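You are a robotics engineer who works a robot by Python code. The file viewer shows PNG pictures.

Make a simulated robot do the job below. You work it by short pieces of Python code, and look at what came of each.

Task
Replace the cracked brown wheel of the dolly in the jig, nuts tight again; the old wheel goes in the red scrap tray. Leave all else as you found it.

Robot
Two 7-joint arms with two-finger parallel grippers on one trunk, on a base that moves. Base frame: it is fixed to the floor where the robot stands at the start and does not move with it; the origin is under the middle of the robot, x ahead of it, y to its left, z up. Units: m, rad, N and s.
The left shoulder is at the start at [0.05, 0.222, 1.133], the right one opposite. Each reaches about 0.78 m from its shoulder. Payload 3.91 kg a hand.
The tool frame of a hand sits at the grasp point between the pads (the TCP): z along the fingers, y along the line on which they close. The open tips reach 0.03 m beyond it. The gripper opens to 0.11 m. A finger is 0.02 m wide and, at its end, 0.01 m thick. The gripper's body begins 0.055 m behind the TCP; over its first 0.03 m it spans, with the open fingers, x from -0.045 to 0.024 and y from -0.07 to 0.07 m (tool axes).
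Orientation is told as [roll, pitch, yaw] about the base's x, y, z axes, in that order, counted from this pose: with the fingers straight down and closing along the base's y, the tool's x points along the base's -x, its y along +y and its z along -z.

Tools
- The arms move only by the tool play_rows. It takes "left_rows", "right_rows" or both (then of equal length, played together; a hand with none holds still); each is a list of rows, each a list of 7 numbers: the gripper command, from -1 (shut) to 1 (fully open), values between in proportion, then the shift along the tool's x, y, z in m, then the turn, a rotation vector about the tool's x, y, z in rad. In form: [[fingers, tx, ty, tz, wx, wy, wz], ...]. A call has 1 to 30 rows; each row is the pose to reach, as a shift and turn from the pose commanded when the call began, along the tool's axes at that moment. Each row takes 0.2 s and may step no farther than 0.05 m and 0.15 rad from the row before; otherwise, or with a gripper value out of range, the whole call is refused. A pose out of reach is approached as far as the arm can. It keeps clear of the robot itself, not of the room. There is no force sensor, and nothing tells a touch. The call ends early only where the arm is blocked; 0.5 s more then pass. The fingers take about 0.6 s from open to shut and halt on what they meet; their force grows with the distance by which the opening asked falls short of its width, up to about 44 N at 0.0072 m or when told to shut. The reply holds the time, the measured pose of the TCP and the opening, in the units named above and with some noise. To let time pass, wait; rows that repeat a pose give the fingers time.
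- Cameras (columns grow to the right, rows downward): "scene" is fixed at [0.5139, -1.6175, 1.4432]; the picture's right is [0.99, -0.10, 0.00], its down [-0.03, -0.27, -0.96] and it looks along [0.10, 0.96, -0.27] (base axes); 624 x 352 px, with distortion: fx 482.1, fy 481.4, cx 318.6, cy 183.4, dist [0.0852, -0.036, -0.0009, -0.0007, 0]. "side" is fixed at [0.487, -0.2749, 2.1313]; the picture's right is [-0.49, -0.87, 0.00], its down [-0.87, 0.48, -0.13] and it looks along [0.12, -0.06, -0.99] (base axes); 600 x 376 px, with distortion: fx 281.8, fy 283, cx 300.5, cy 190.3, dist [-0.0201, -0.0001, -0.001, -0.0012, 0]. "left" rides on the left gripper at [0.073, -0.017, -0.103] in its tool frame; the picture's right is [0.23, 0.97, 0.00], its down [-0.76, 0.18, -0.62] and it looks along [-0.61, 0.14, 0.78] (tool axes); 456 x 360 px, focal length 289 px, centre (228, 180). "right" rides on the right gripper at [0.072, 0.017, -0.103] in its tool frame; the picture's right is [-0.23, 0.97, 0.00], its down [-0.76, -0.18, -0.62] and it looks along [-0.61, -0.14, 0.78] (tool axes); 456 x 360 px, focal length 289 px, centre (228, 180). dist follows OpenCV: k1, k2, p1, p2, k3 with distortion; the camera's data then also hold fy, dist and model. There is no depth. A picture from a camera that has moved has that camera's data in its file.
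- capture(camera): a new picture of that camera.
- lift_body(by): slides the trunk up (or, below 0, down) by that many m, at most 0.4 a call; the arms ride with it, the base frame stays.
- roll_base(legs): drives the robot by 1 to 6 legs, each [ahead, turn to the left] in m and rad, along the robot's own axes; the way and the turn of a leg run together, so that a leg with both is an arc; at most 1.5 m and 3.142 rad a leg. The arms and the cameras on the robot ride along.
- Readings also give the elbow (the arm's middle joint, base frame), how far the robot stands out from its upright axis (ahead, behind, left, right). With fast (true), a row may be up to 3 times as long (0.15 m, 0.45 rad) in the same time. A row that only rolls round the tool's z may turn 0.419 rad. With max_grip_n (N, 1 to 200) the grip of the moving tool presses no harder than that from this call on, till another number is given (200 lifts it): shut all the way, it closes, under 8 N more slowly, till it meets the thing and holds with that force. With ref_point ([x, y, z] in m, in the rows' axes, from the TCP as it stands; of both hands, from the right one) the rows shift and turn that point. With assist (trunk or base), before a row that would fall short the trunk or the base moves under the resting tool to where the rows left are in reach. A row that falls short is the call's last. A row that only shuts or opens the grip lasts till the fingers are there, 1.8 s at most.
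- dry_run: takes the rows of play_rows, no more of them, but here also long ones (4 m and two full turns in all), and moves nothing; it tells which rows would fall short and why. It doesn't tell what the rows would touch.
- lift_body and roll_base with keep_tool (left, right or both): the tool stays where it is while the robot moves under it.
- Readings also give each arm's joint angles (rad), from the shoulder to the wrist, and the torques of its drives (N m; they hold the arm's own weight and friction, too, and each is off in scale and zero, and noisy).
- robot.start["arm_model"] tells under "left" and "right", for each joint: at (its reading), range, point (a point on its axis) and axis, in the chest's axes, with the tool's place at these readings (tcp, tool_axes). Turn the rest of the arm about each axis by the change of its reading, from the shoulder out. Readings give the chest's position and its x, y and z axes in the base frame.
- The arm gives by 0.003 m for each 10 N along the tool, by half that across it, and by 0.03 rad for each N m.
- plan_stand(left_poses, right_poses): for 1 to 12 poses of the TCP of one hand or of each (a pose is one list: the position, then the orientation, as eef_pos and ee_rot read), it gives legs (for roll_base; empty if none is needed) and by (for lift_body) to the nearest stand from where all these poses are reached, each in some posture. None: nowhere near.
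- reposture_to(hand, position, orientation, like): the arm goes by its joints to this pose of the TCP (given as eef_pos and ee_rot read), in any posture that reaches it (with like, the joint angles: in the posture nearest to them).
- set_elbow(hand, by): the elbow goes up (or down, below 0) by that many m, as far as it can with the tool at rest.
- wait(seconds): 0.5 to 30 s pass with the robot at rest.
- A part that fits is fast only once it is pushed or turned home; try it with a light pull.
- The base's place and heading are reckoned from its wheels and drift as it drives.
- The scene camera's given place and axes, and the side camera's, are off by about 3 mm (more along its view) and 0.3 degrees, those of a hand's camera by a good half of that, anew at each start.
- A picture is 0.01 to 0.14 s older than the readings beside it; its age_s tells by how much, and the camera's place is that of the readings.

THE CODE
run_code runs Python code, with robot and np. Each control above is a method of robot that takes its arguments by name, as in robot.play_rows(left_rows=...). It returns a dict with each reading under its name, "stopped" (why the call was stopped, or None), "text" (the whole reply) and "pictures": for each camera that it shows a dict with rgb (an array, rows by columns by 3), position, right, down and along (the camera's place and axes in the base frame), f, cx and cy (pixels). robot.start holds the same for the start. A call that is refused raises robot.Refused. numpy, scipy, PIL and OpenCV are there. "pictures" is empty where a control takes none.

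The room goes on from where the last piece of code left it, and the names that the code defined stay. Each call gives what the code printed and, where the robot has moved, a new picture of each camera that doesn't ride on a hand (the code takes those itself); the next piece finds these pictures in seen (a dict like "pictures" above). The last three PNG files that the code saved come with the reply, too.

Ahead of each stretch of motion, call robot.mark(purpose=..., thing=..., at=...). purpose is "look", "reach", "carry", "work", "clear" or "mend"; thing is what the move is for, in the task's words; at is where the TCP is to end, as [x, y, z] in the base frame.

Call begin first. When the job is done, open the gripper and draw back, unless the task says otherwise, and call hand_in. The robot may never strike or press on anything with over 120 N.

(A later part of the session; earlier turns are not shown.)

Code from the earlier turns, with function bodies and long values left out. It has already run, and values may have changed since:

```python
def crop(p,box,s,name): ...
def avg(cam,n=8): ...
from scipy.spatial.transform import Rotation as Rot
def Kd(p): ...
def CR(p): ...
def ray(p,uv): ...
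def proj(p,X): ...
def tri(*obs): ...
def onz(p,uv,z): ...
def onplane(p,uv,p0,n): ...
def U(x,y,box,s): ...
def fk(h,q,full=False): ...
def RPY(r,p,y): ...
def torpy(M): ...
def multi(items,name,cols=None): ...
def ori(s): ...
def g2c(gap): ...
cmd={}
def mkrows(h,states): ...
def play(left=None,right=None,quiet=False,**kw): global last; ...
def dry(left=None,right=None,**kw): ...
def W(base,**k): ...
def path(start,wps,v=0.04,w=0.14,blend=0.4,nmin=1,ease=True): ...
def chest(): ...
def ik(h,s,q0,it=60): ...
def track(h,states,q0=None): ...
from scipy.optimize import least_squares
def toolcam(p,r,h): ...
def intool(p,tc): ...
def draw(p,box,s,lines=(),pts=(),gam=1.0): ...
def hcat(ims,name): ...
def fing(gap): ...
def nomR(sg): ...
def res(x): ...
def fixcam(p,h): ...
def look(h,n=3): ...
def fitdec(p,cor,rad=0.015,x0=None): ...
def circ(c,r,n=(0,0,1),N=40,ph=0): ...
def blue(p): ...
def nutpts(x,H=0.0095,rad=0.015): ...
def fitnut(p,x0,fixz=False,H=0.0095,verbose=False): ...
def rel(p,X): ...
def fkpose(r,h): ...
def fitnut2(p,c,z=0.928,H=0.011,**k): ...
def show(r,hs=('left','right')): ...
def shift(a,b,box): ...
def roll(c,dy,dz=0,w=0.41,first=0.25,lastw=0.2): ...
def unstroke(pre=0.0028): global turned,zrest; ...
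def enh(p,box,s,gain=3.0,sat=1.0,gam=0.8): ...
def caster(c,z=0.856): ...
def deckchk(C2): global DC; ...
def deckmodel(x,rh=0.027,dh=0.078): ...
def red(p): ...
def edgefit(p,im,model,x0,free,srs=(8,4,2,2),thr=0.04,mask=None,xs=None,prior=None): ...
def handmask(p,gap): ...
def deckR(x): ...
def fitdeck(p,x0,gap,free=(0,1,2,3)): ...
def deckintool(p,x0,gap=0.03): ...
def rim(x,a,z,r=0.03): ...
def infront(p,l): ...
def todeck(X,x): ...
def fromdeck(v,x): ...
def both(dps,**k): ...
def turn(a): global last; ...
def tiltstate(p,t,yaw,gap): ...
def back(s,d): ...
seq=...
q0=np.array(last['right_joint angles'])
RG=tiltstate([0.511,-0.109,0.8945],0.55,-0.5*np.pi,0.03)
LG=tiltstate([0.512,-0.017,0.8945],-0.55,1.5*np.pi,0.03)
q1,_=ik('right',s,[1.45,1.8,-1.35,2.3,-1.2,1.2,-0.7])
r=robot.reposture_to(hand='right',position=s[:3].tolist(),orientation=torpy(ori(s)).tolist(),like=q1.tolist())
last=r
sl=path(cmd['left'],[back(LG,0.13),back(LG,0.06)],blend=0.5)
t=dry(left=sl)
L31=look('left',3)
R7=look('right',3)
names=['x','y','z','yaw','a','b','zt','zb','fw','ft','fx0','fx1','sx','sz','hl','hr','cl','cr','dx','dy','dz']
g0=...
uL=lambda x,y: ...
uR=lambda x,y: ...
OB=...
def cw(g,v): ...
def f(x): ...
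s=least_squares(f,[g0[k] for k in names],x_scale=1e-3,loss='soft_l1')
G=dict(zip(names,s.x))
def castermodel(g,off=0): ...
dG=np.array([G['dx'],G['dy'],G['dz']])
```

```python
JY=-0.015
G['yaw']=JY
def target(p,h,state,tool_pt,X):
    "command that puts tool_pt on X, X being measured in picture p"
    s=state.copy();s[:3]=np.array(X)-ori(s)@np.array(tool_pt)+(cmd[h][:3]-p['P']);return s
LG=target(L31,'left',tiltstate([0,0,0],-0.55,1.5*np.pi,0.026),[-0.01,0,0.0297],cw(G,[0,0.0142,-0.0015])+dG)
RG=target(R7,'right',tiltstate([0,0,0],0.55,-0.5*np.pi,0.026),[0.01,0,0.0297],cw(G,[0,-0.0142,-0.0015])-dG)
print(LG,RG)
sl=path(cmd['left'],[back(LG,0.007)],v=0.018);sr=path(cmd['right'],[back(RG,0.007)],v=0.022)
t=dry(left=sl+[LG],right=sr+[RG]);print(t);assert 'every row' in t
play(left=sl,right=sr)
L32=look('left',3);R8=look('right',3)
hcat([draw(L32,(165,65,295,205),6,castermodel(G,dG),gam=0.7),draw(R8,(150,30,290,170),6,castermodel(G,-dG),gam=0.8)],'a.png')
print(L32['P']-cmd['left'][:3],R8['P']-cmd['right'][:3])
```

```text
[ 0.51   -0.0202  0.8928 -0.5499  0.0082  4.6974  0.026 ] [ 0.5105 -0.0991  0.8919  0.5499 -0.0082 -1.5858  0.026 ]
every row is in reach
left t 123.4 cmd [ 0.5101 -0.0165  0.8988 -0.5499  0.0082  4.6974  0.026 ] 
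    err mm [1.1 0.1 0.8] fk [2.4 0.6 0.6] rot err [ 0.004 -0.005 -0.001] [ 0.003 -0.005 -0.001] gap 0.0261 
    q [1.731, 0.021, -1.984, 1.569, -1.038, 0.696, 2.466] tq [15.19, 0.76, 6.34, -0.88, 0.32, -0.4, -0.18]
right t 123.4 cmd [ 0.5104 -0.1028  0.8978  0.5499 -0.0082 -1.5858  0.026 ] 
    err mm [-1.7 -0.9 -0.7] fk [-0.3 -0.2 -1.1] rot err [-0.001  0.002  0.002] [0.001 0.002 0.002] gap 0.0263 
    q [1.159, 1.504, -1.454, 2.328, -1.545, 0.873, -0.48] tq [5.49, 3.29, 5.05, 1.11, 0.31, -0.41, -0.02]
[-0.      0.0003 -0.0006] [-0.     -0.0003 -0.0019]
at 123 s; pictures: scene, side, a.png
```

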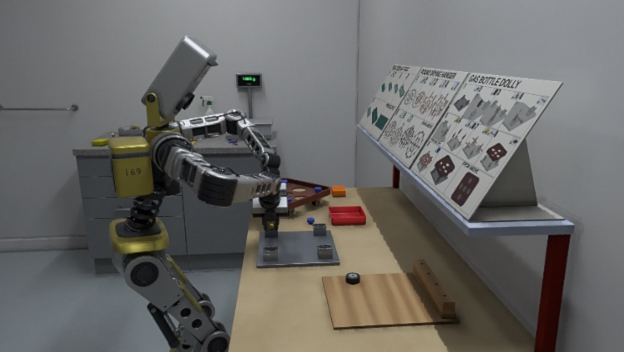

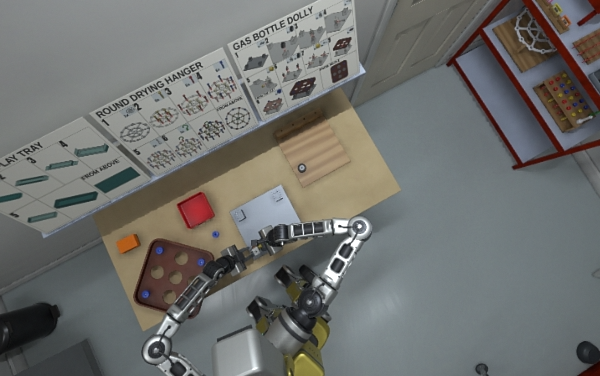

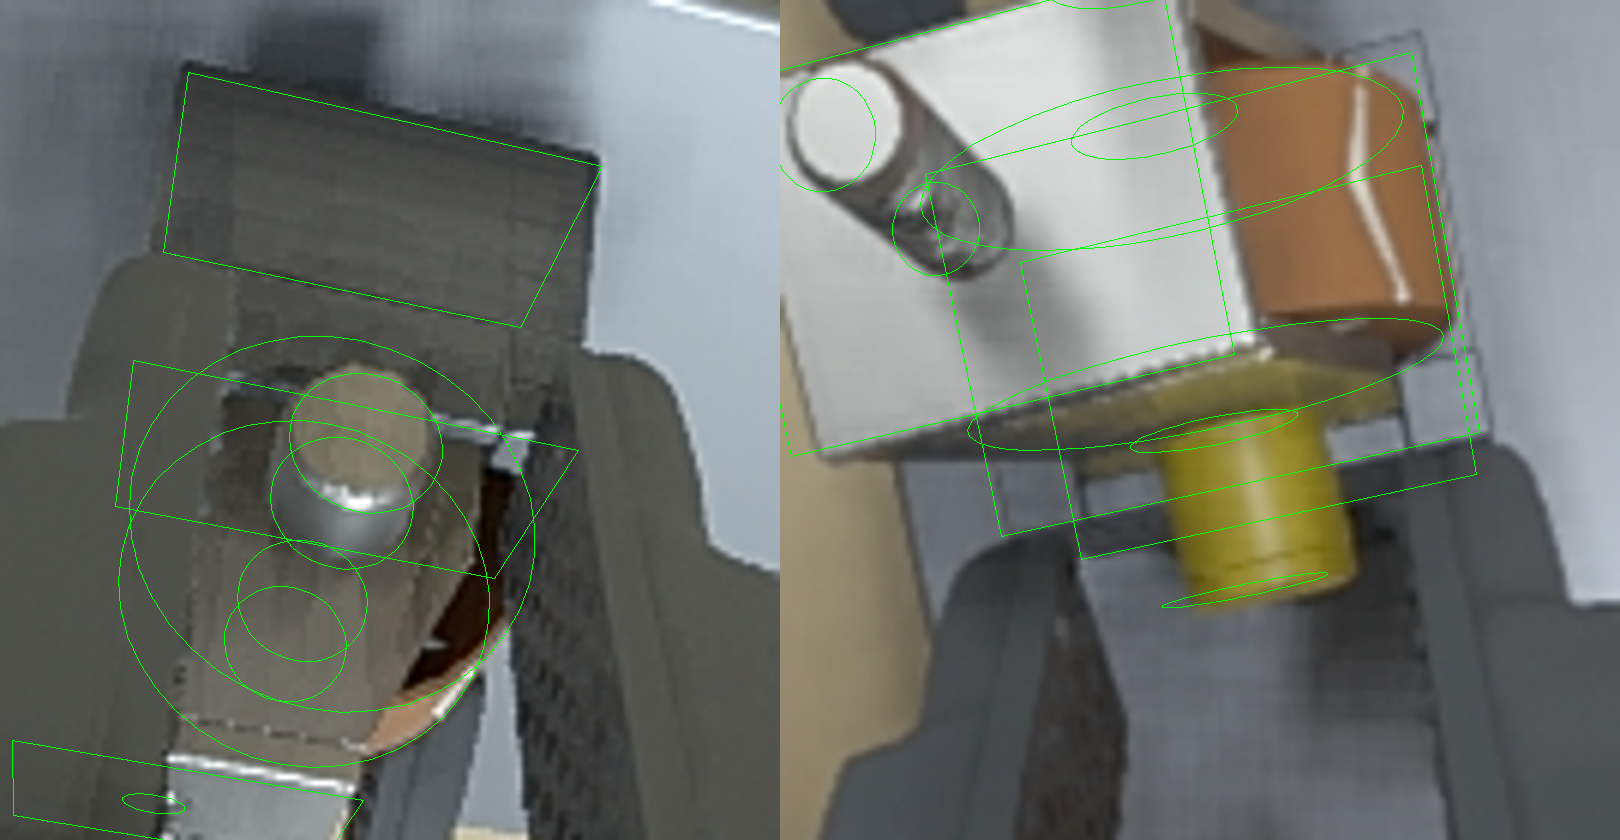

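```python
u1=lambda x,y:U(x,y,(165,65),6);u2=lambda x,y:U(x-780,y,(150,30),6)
OB+=[(L32,u1(184,63),lambda g:[-g['a'],g['b'],g['zb']]),(L32,u1(601,155),lambda g:[g['a'],g['b'],g['zb']]),(L32,u1(357,430),lambda g:[0,g['hl'],0]),(L32,u1(350,497),lambda g:[0,g['hl'],g['hr']]),(L32,u1(366,365),lambda g:[0,g['hl'],-g['hr']]),(L32,u1(431,445),lambda g:[g['hr'],g['hl'],0]),(L32,u1(284,415),lambda g:[-g['hr'],g['hl'],0]),(L32,u1(353,791),lambda g:[g['fx1'],g['fw'],g['ft']]),
(R8,u2(820,457),lambda g:[g['fx0'],-g['fw'],g['ft']]),(R8,u2(1259,345),lambda g:[g['fx1'],-g['fw'],g['ft']]),(R8,u2(845,122),lambda g:[g['sx'],0,g['sz']]),(R8,u2(962,228),lambda g:[g['sx'],0,g['ft']]),
(R8,u2(1161,452),lambda g:[-g['cr'],-g['fw'],0]),(R8,u2(1322,415),lambda g:[g['cr'],-g['fw'],0]),(R8,u2(1193,605),lambda g:[-g['cr'],-g['cl'],0]),(R8,u2(1358,570),lambda g:[g['cr'],-g['cl'],0]),
(R8,u2(1419,32),lambda g:[g['a'],g['b'],g['zt']]),(R8,u2(1492,432),lambda g:[g['a'],-g['b'],g['zt']]),(R8,u2(1010,537),lambda g:[-g['a'],-g['b'],g['zt']])]
PS=[L31,R7,L32,R8];nm=names[:-3]
def f(x):
    g=dict(zip(nm,x));D=x[len(nm):].reshape(-1,6);o=[]
    for p,uv,fn in OB:
        d=D[[q is p for q in PS].index(True)];X=cw(g,fn(g));X=X+d[:3]+np.cross(d[3:],X-p['P'])
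        o+=list((proj(p,X)[0]-uv)/0.5)
    return np.array(o+list((D/([0.0008]*3+[0.003]*3)).ravel()))
s=least_squares(f,[G[k] for k in nm]+[0]*24,x_scale=1e-3,loss='soft_l1');G=dict(zip(nm,s.x));D=s.x[len(nm):].reshape(-1,6);print({k:round(float(v),4) for k,v in G.items()});print(D*1000);print(np.round(s.fun*0.5,1))
LG=target(L32,'left',LG,[-0.01,0,0.0297],cw(G,[0,G['fw']+0.0015,-0.0015])+D[2,:3])
RG=target(R8,'right',RG,[0.01,0,0.0297],cw(G,[0,-G['fw']-0.0015,-0.0015])+D[3,:3])
print(LG,RG)
```

```text
{'x': 0.5103, 'y': -0.0606, 'z': 0.8722, 'yaw': 0.0026, 'a': 0.0216, 'b': 0.0167, 'zt': -0.0069, 'zb': -0.0407, 'fw': 0.0125, 'ft': 0.0298, 'fx0': -0.0259, 'fx1': 0.0054, 'sx': -0.0126, 'sz': 0.0511, 'hl': 0.0236, 'hr': 0.0068, 'cl': 0.0259, 'cr': 0.0071}
[[-0.3953 -0.2541  0.3527 -0.2435  0.5639 -0.8321]
 [ 0.2786  0.0638 -0.6068  2.2519  1.5453 -0.1523]
 [-1.118   0.3454 -0.0912  0.6751 -1.0082 -0.6252]
 [ 1.9757 -0.138   0.2642 -2.3547  0.4329  0.0411]]
[ 0.4  0.3 -0.2 -0.5  0.5  0.6  0.3  0.1 -0.  -0.1 -1.9  0.6  0.6 -0.4  0.1 -0.1 -1.9 -1.4 -0.  -0.2  0.1  0.5 -0.1 -0.2 -0.1  0.1  1.   0.5  0.5
 -1.   0.8  0.6  1.  -0.3  0.2 -0.4 -0.7  0.5 -0.3 -0.2  0.5 -0.1 -0.2 -1.6 -0.5  0.9 -0.6  0.1 -0.   0.3 -1.2  0.1  0.   0.3 -0.2 -0.   0.1  0.
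 -0.3  0.2  0.1 -0.1  0.2 -0.1 -0.2  0.1  0.5 -0.1 -0.1 -0.  -0.1  0.5  0.6  0.8 -0.4 -0.5 -0.8 -0.6 -0.2 -1.  -0.5  0.2 -0.8 -0.2  0.7  0.2  1.4
 -0.4  2.4  0.8 -0.2 -0.2  0.2 -0.   0.1 -0.1  0.2  0.  -0.4  0.4  0.3 -0.  -0.7  0.2 -0.1  0.1 -0.2 -0.1  1.2 -0.1  0.2 -0.4  0.1  0. ]
[ 0.5095 -0.0225  0.8913 -0.5499  0.0082  4.6974  0.026 ] [ 0.512  -0.0985  0.893   0.5499 -0.0082 -1.5858  0.026 ]
at 123 s; pictures: none, as the robot has not moved
```

```python
JY=-0.006
LG=tiltstate(LG[:3],-0.55,1.5*np.pi,0.026);RG=tiltstate(RG[:3],0.55,-0.5*np.pi,0.026)
play(left=[LG,W(LG,gap=0)],right=[RG,W(RG,gap=0)])
L33=look('left',2);R9=look('right',2)
AY=np.array([-np.sin(JY),np.cos(JY),0])
robot.mark(purpose='work',thing='yellow axle cap: pull off',at=(RG[:3]-0.025*AY).round(3).tolist())
cl,cr=cmd['left'],cmd['right'];LGc,RGc=cl.copy(),cr.copy()
play(left=[W(cl,dp=AY*d) for d in(0.001,0.002,0.0025)],right=[W(cr,dp=-AY*d) for d in(0.001,0.002,0.003)])
L34=look('left',2);R10=look('right',2)
hcat([draw(p,(165,65,295,205),6,gam=0.7) for p in(L33,L34)],'a.png')
hcat([draw(p,(150,30,290,170),6,gam=0.8) for p in(R9,R10)],'b.png')
```

```text
left t 124.1 cmd [ 0.5095 -0.0225  0.8913 -0.55    0.0033  4.7064  0.    ] 
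    err mm [2.1 1.1 1.7] fk [2.8 1.  1.8] rot err [ 0.003 -0.003 -0.   ] [ 0.005 -0.003 -0.   ] gap 0.0124 
    q [1.723, -0.002, -1.997, 1.555, -1.045, 0.679, 2.484] tq [14.31, -1.1, 5.51, -0.68, 0.2, -0.66, -0.1]
right t 124.1 cmd [ 0.512  -0.0985  0.893   0.55   -0.0033 -1.5768  0.    ] 
    err mm [-0.5 -0.7 -0.8] fk [-0.1 -0.8  0.4] rot err [-0.001  0.    -0.004] [ 0.002 -0.001 -0.003] gap 0.0132 
    q [1.152, 1.484, -1.457, 2.316, -1.559, 0.867, -0.476] tq [4.6, 1.16, 4.2, 1.78, 0.3, -0.46, -0.03]
left t 124.8 cmd [ 0.5096 -0.02    0.8913 -0.55    0.0033  4.7064  0.    ] 
    err mm [ 2.  -1.2  1.6] fk [ 2.7 -0.9  1.4] rot err [-0.002 -0.004 -0.001] [-0.001 -0.003  0.001] gap 0.0124 
    q [1.721, 0.003, -1.997, 1.559, -1.045, 0.674, 2.482] tq [13.94, 1.96, 2.9, -0.79, -0.12, 0.51, -0.23]
right t 124.8 cmd [ 0.512  -0.1015  0.893   0.55   -0.0033 -1.5768  0.    ] 
    err mm [-0.4  2.2 -0.7] fk [-0.3  2.2  0.3] rot err [ 0.004  0.001 -0.001] [0.005 0.001 0.002] gap 0.0132 
    q [1.152, 1.485, -1.457, 2.314, -1.55, 0.866, -0.487] tq [4.69, 4.96, 4.62, 0.62, -0.09, 0.47, -0.08]
at 125 s; pictures: scene, side, a.png, b.png
```

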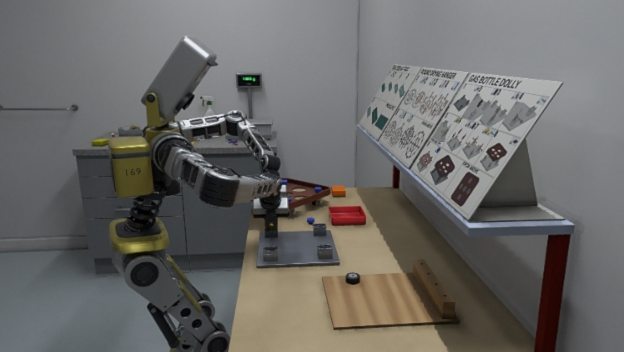

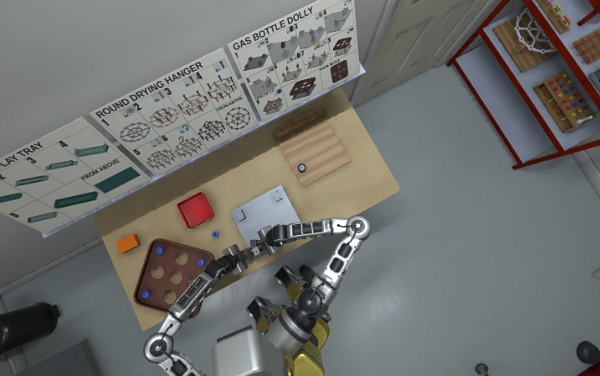

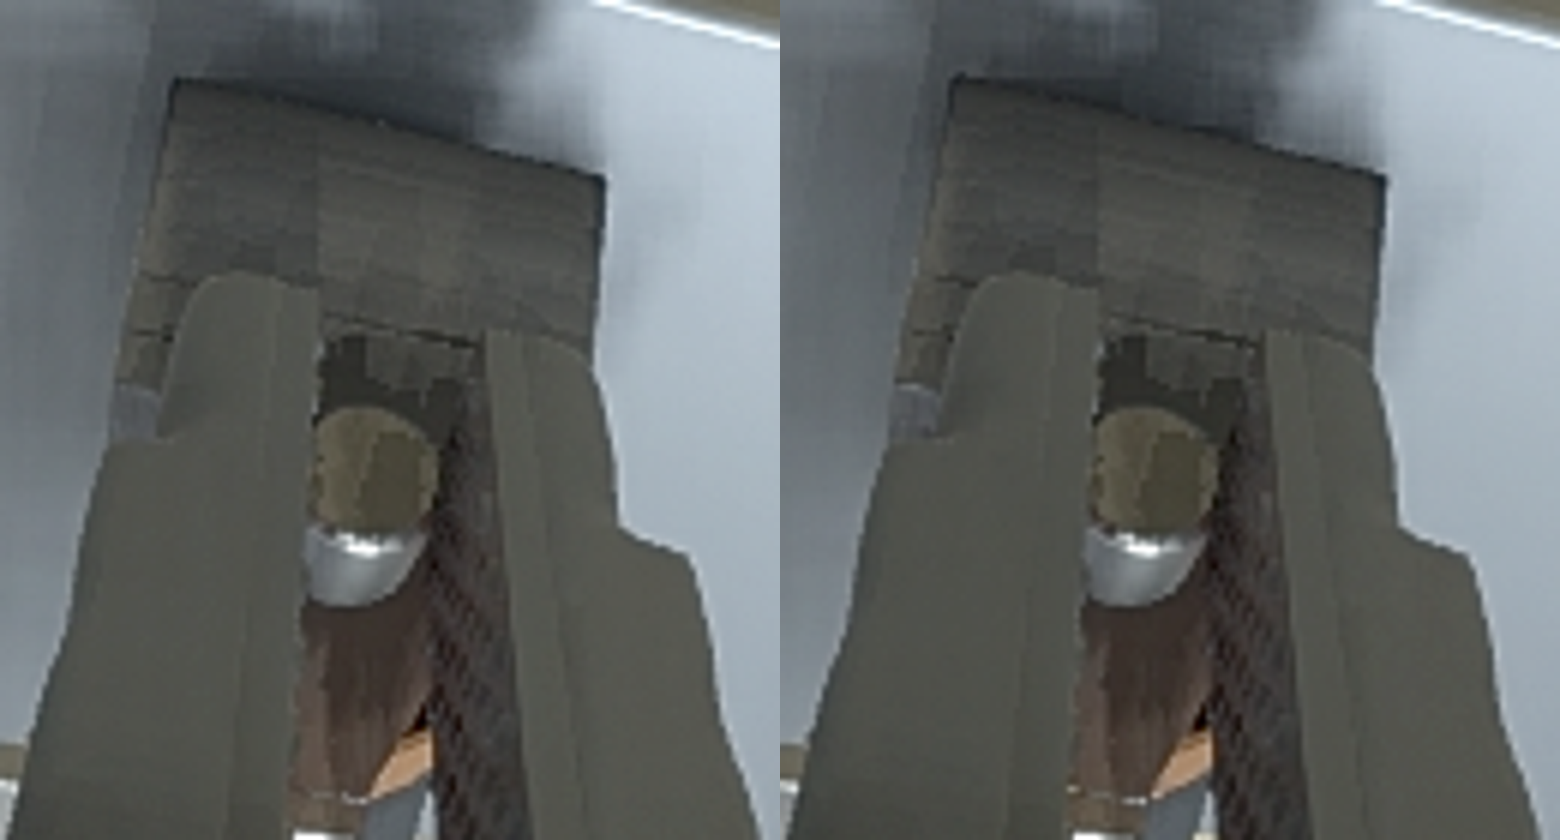

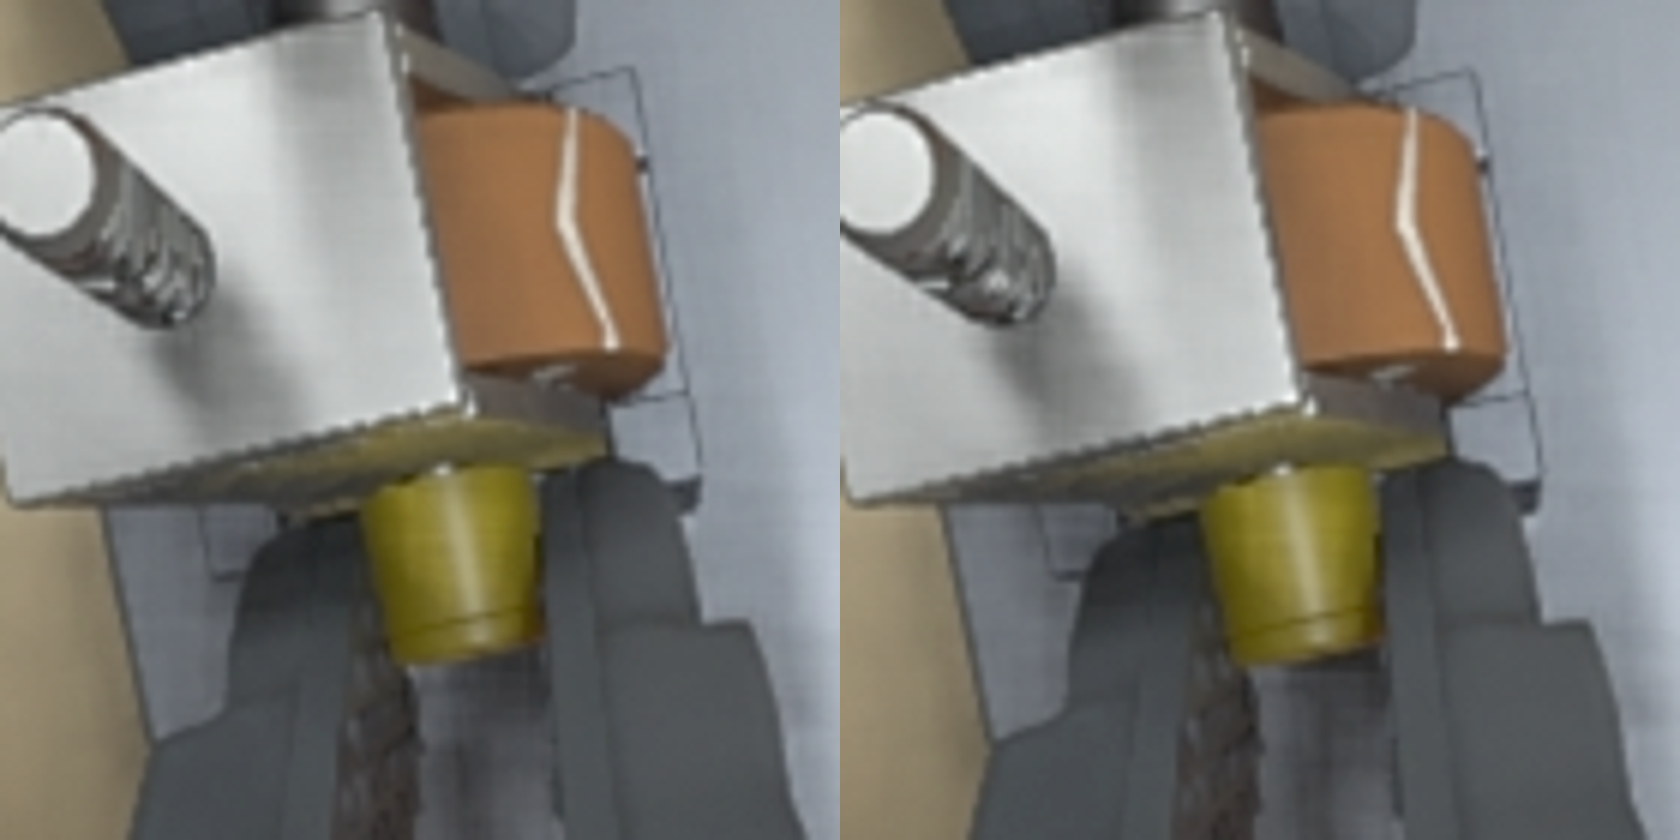

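```python
play(left=[W(LGc,dp=AY*d) for d in(0.0037,0.005,0.0058)],right=[W(RGc,dp=-AY*d) for d in(0.0042,0.0055,0.0063)])
L35=look('left',2);R11=look('right',2)
hcat([draw(L35,(165,65,295,205),6,gam=0.7),draw(R11,(150,20,290,170),6,gam=0.8)],'a.png')
```

```text
left t 125.8 cmd [ 0.5096 -0.0167  0.8913 -0.55    0.0033  4.7064  0.    ] 
    err mm [ 2.  -1.5  1.4] fk [ 2.7 -0.7  1.8] rot err [-0.003 -0.006 -0.003] [-0.005 -0.007  0.   ] gap 0.0124 
    q [1.721, 0.017, -1.997, 1.569, -1.047, 0.67, 2.475] tq [13.96, 0.33, 3.41, -0.56, 0.06, 0.27, -0.15]
right t 125.8 cmd [ 0.5119 -0.1048  0.893   0.55   -0.0033 -1.5768  0.    ] 
    err mm [ 0.1 -0.9  0.1] fk [ 0.7 -0.8 -0. ] rot err [-0.001  0.001  0.001] [-0.001  0.     0.001] gap 0.0132 
    q [1.15, 1.503, -1.456, 2.311, -1.536, 0.869, -0.511] tq [5.0, 2.98, 4.91, 1.17, 0.11, -0.49, 0.06]
at 126 s; pictures: scene, side, a.png
```

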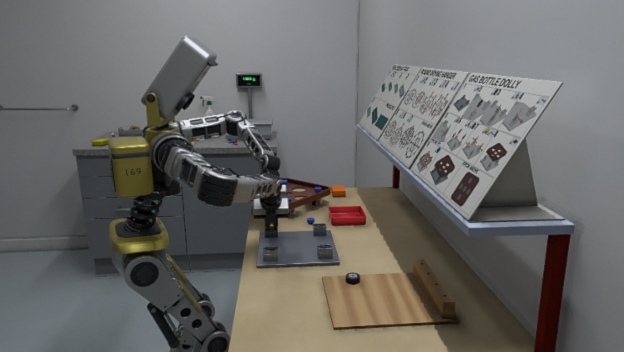

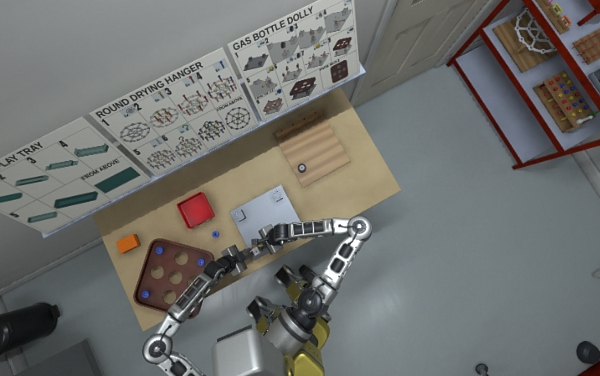

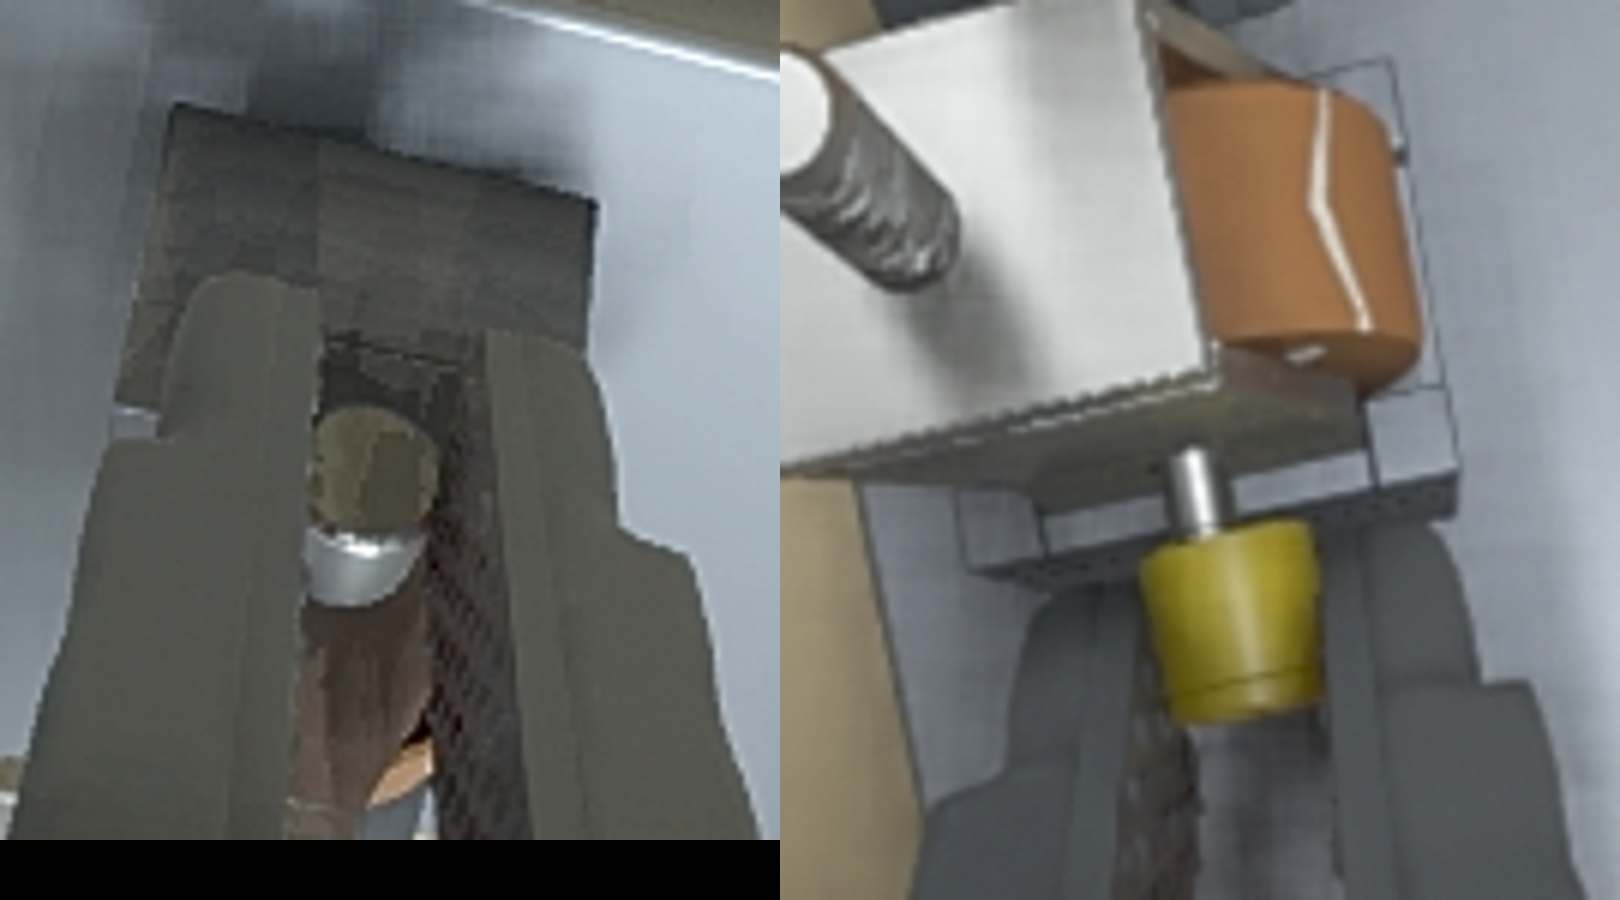

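```python
play(left=[W(LGc,dp=AY*d) for d in(0.007,0.0085,0.0095)],right=[W(RGc,dp=-AY*d) for d in(0.010,0.016,0.020)])
L36=look('left',2);R12=look('right',2)
hcat([draw(L36,(165,65,295,205),6,castermodel(G),gam=0.7),draw(R12,(140,0,290,170),5,castermodel(G,[0.0015,0,0]),gam=0.8)],'a.png')
```

```text
left t 126.7 cmd [ 0.5096 -0.013   0.8913 -0.55    0.0033  4.7064  0.    ] 
    err mm [ 1.8 -1.2  1.1] fk [ 2.4 -1.1  0.8] rot err [-0.004 -0.004 -0.001] [-0.005 -0.005 -0.003] gap 0.0124 
    q [1.717, 0.026, -1.997, 1.571, -1.045, 0.675, 2.464] tq [14.11, 0.64, 3.55, -0.75, 0.0, 0.16, -0.09]
right t 126.7 cmd [ 0.5118 -0.1185  0.893   0.55   -0.0033 -1.5768  0.    ] 
    err mm [-0.5 -0.4  0.1] fk [-0.2 -0.7  0. ] rot err [0.002 0.001 0.   ] [0.    0.002 0.001] gap 0.0132 
    q [1.141, 1.552, -1.456, 2.309, -1.492, 0.862, -0.579] tq [4.32, 2.99, 4.76, 1.55, 0.29, -0.51, -0.01]
at 127 s; pictures: scene, side, a.png
```

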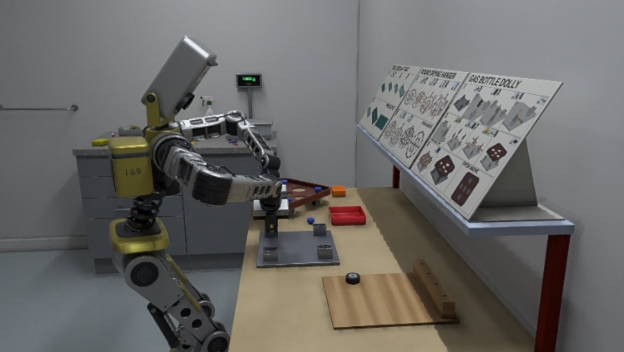

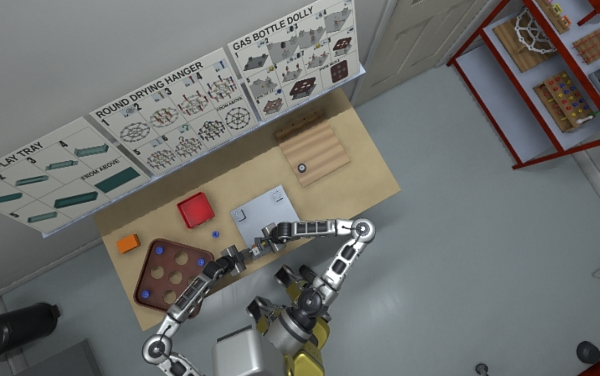

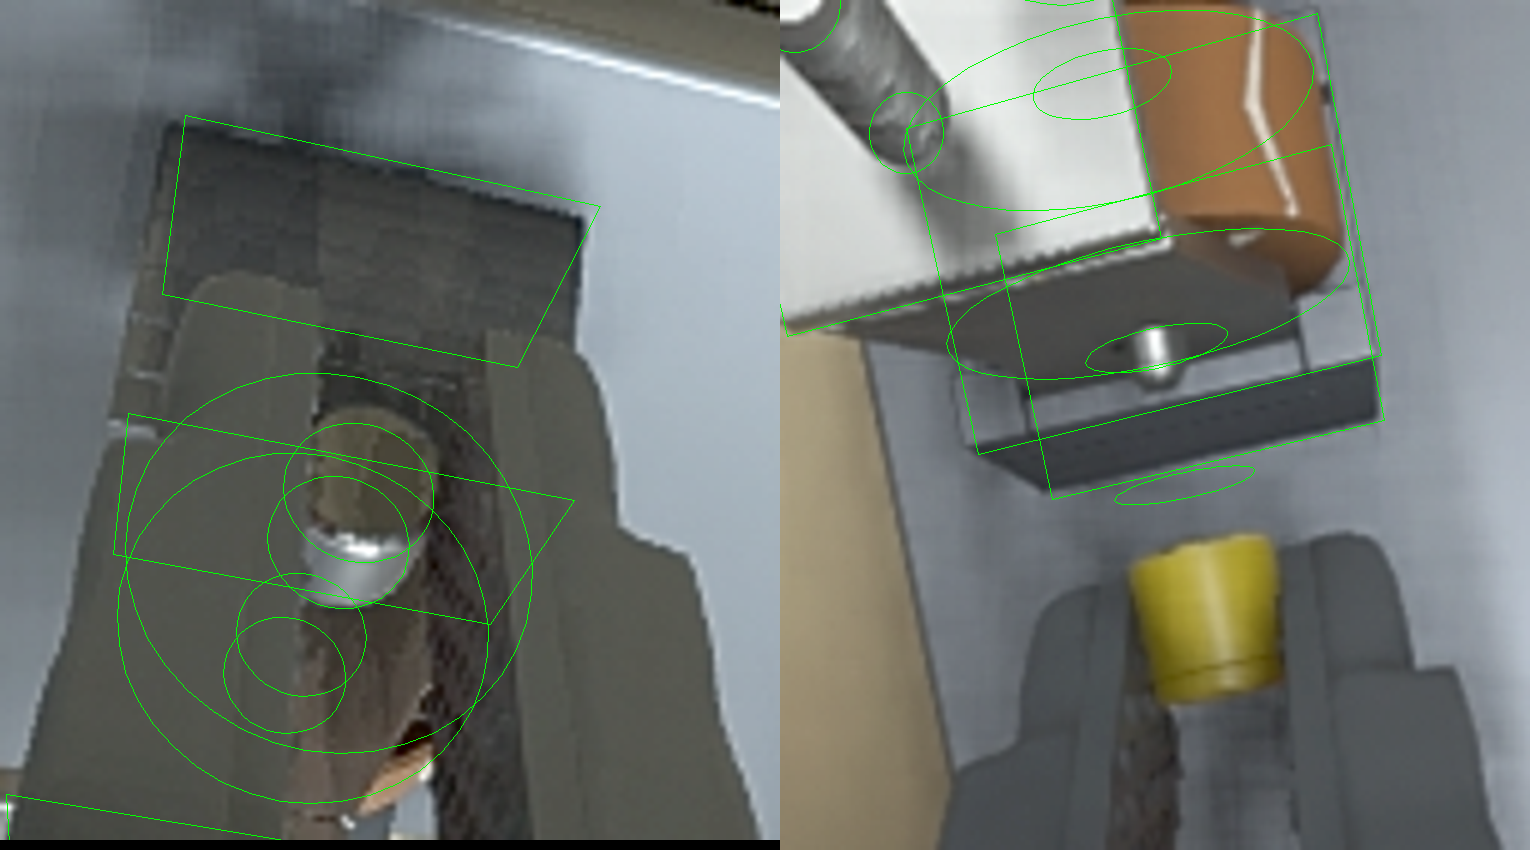

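```python
robot.mark(purpose='work',thing='axle: pull out',at=(LGc[:3]+0.046*AY).round(3).tolist())
play(left=[W(LGc,dp=AY*d) for d in(0.012,0.017,0.023,0.029,0.035,0.041,0.046)])
LOUT=cmd['left'].copy();LOUTr=dict(last)
L37=look('left',3);R13=look('right',2)
# cap in the right tool frame
capw=cw(G,[0,-0.0195,0])+[0.0015,0,0]-AY*0.020
Rr=ori(cmd['right']);print('cap in tool',Rr.T@(capw-R13['P']),R13['P']-cmd['right'][:3])
hcat([draw(L37,(180,110,270,210),9,gam=0.6),draw(R13,(140,0,290,170),5,gam=0.8)],'a.png')
```

```text
left t 128.5 cmd [ 0.5098  0.0235  0.8913 -0.55    0.0033  4.7064  0.    ] 
    err mm [ 1.   0.4 -1. ] fk [ 1.2  0.3 -0.4] rot err [ 0.005 -0.005 -0.001] [ 0.006 -0.004 -0.004] gap 0.0124 
    q [1.723, 0.131, -2.009, 1.628, -1.044, 0.695, 2.407] tq [14.91, -0.11, 6.54, -0.73, 0.38, -0.38, -0.15]
cap in tool [ 0.0044 -0.0007  0.028 ] [ 0.0005 -0.      0.0008]
at 129 s; pictures: scene, side, a.png
```

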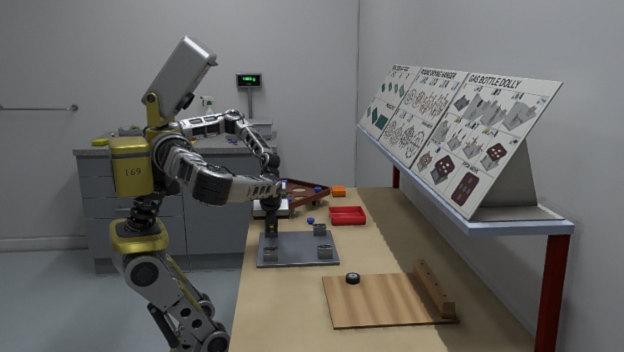

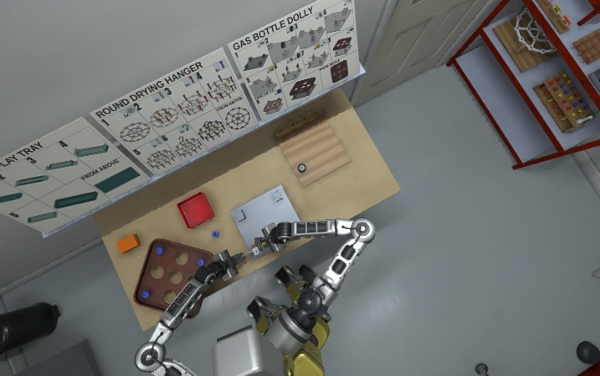

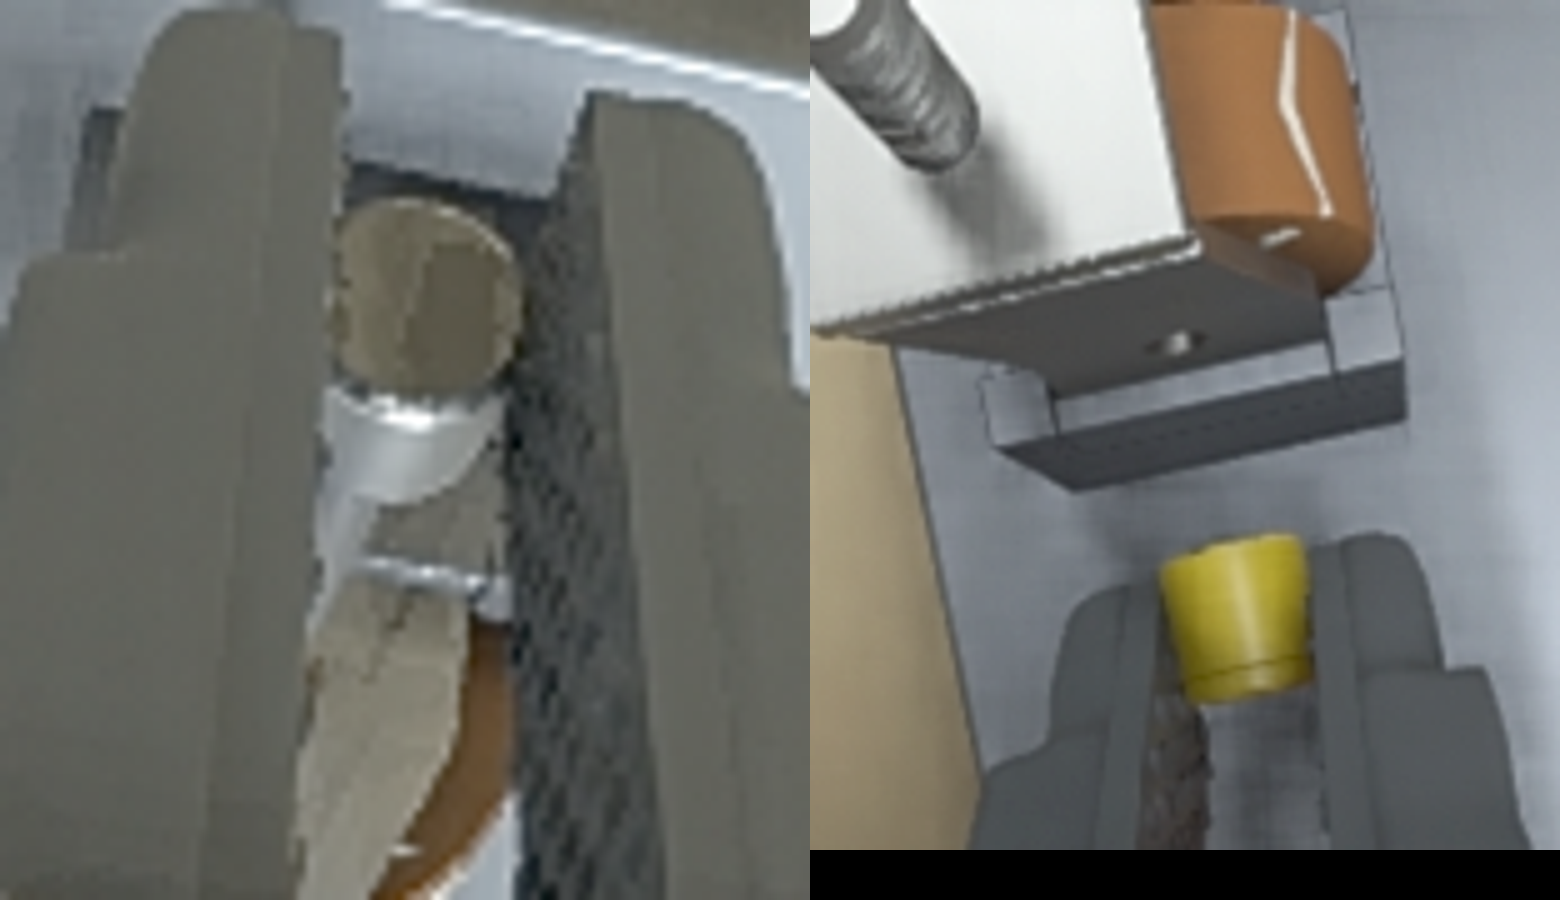

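```python
CAPT=np.array([0.0044,0,0.027])
tg=tiltstate([0,0,0],0.33,-0.5*np.pi,0);tg[:3]=np.array([0.59,-0.252,0.8388])-ori(tg)@CAPT
robot.mark(purpose='carry',thing='yellow axle cap',at=tg[:3].round(3).tolist())
c=cmd['right']
sr=path(c,[W(c,dp=[0.02,-0.03,0.018]),W(tg,dz=0.045),W(tg,dz=0.006)],v=0.035,blend=0.5)+[W(tg,dz=0.002),tg]
t=dry(right=sr);print(t);assert 'every row' in t
play(right=sr)
R14=look('right',2)
hcat([draw(R14,(100,0,330,200),5,gam=0.8),draw(avg('scene',6),(280,235,320,275),20,gam=0.7)],'a.png')
```

```text
every row is in reach
right t 130.7 cmd [ 0.5899 -0.2649  0.8629  0.33   -0.002  -1.5768  0.    ] 
    err mm [ 0.5 -2.1  0.8] fk [ 1.1 -1.4  0.8] rot err [ 0.003 -0.002  0.   ] [ 0.006 -0.003 -0.   ] gap 0.0132 
    q [1.079, 1.627, -1.403, 1.883, -1.339, 1.073, -1.073] tq [3.73, 3.56, 5.09, 0.2, 0.06, -0.2, 0.04]
at 131 s; pictures: scene, side, a.png
```

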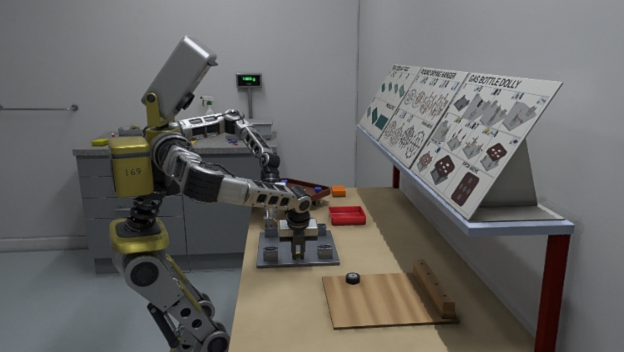

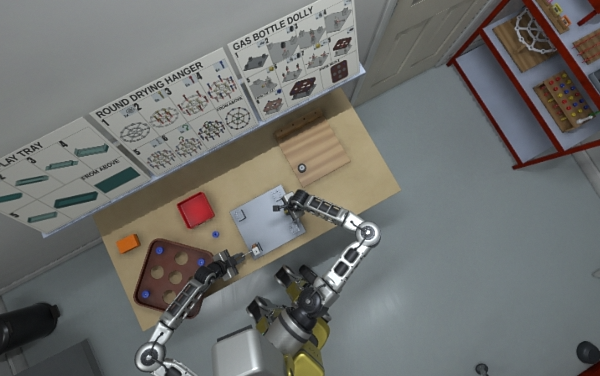

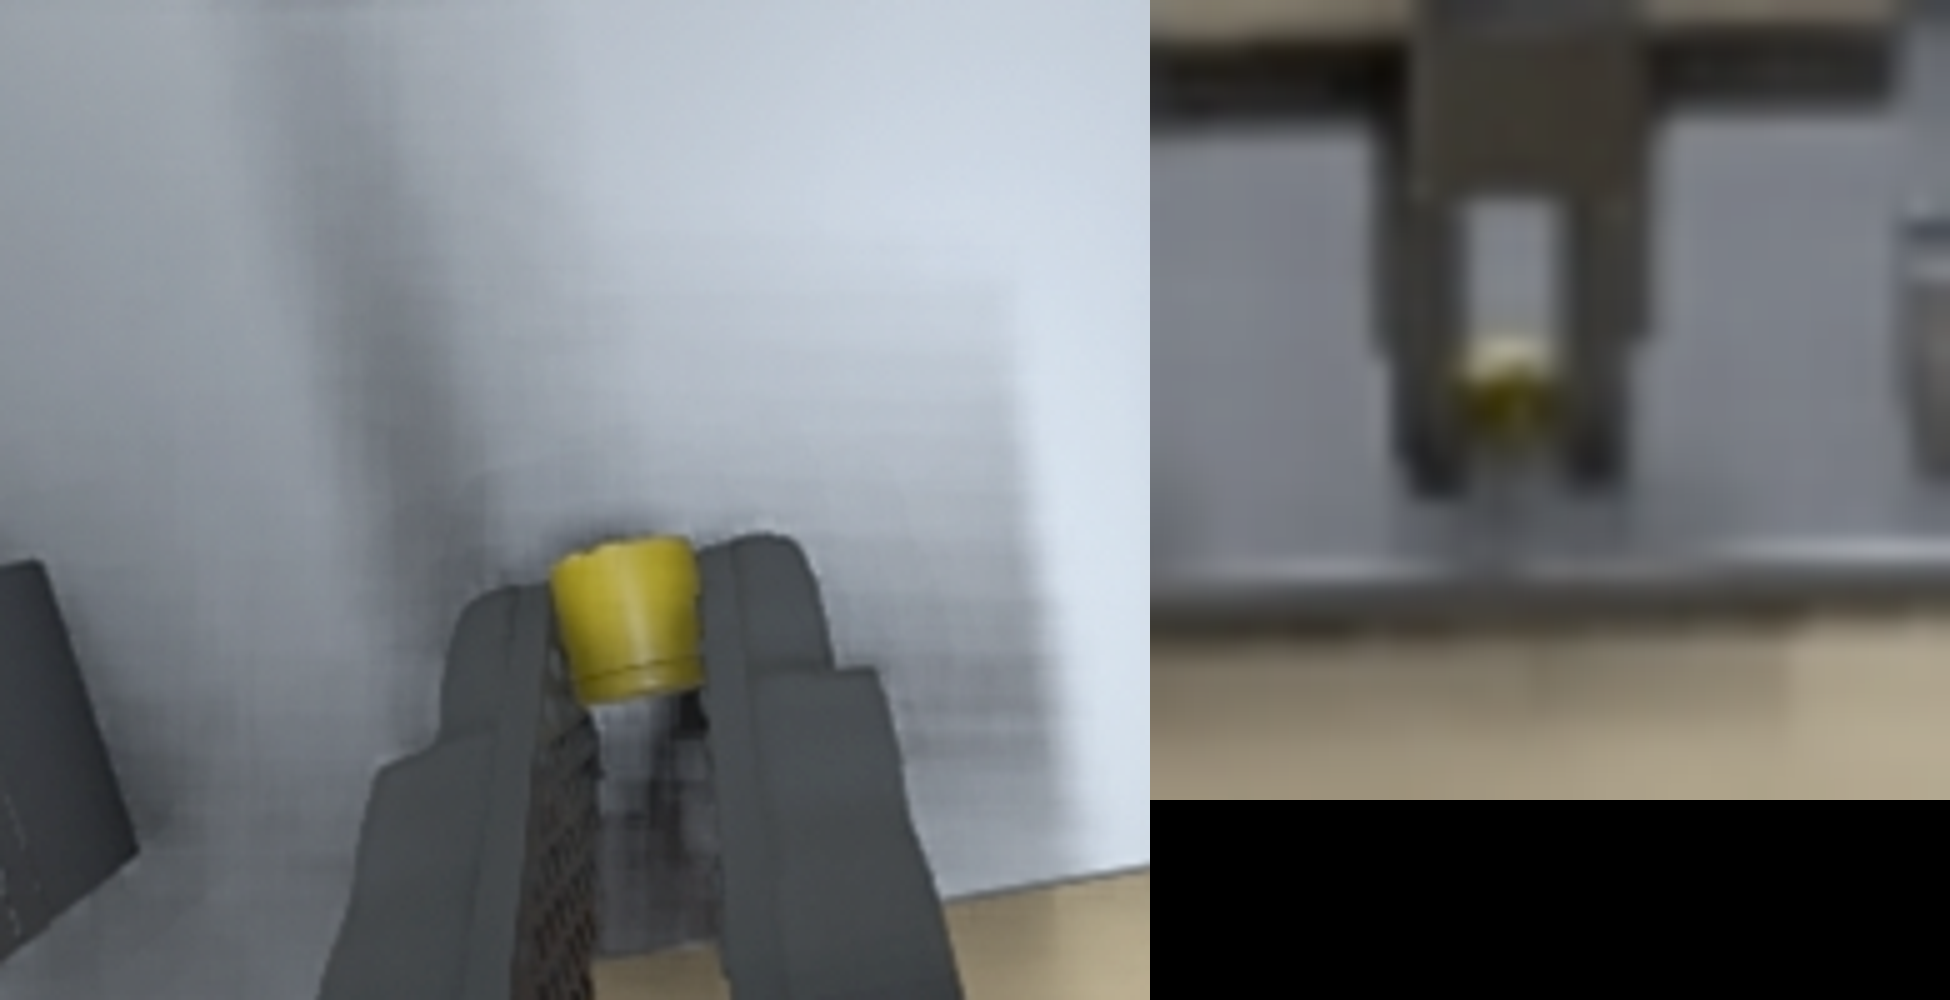

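```python
CAPPARK=cmd['right'].copy()
robot.mark(purpose='clear',thing='yellow axle cap',at=(CAPPARK[:3]+[0,0,0.04]).round(3).tolist())
play(right=[W(CAPPARK,gap=0.026)])
R15=look('right',2)
FG=tiltstate([0,0,0],0.35,-0.5*np.pi,0.024);FG[:3]=cw(G,[G['sx'],0,G['ft']+0.006])+[0.001,0,0]-ori(FG)@[0,0,0.0297]
robot.mark(purpose='reach',thing='fork',at=FG[:3].round(3).tolist())
c=cmd['right']
sr=path(c,[W(c,z=0.95),W(back(FG,0.06),dy=-0.02),back(FG,0.03)],v=0.04,blend=0.5)
t=dry(right=sr+[FG]);print(t);assert 'every row' in t
play(right=sr)
R16=look('right',3)
hcat([draw(R15,(170,80,290,170),6,gam=0.8),draw(R16,(150,20,300,170),6,castermodel(G,[0.001,0,0]),gam=0.8)],'a.png')
print(R16['P']-cmd['right'][:3])
```

```text
right t 131.3 cmd [ 0.5899 -0.2649  0.8629  0.33   -0.002  -1.5768  0.026 ] 
    err mm [ 1.  -2.3  0.8] fk [ 1.6 -2.2  0.7] rot err [ 0.002 -0.001 -0.001] [-0.    -0.002 -0.   ] gap 0.0263 
    q [1.079, 1.625, -1.401, 1.881, -1.344, 1.079, -1.07] tq [4.42, 4.14, 4.76, 0.42, 0.01, 0.06, 0.02]
every row is in reach
right t 133.6 cmd [ 0.4985 -0.0811  0.9641  0.35   -0.0021 -1.5768  0.024 ] 
    err mm [ 0.7  1.8 -0.9] fk [ 0.5  0.8 -0.8] rot err [-0.002  0.005 -0.003] [-0.002  0.003 -0.003] gap 0.0239 
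    q [1.349, 1.312, -1.293, 2.389, -1.508, 1.311, -0.152] tq [5.83, 1.79, 4.95, 0.2, 0.15, -0.44, -0.04]
[ 0.0011  0.0013 -0.0014]
at 134 s; pictures: scene, side, a.png
```

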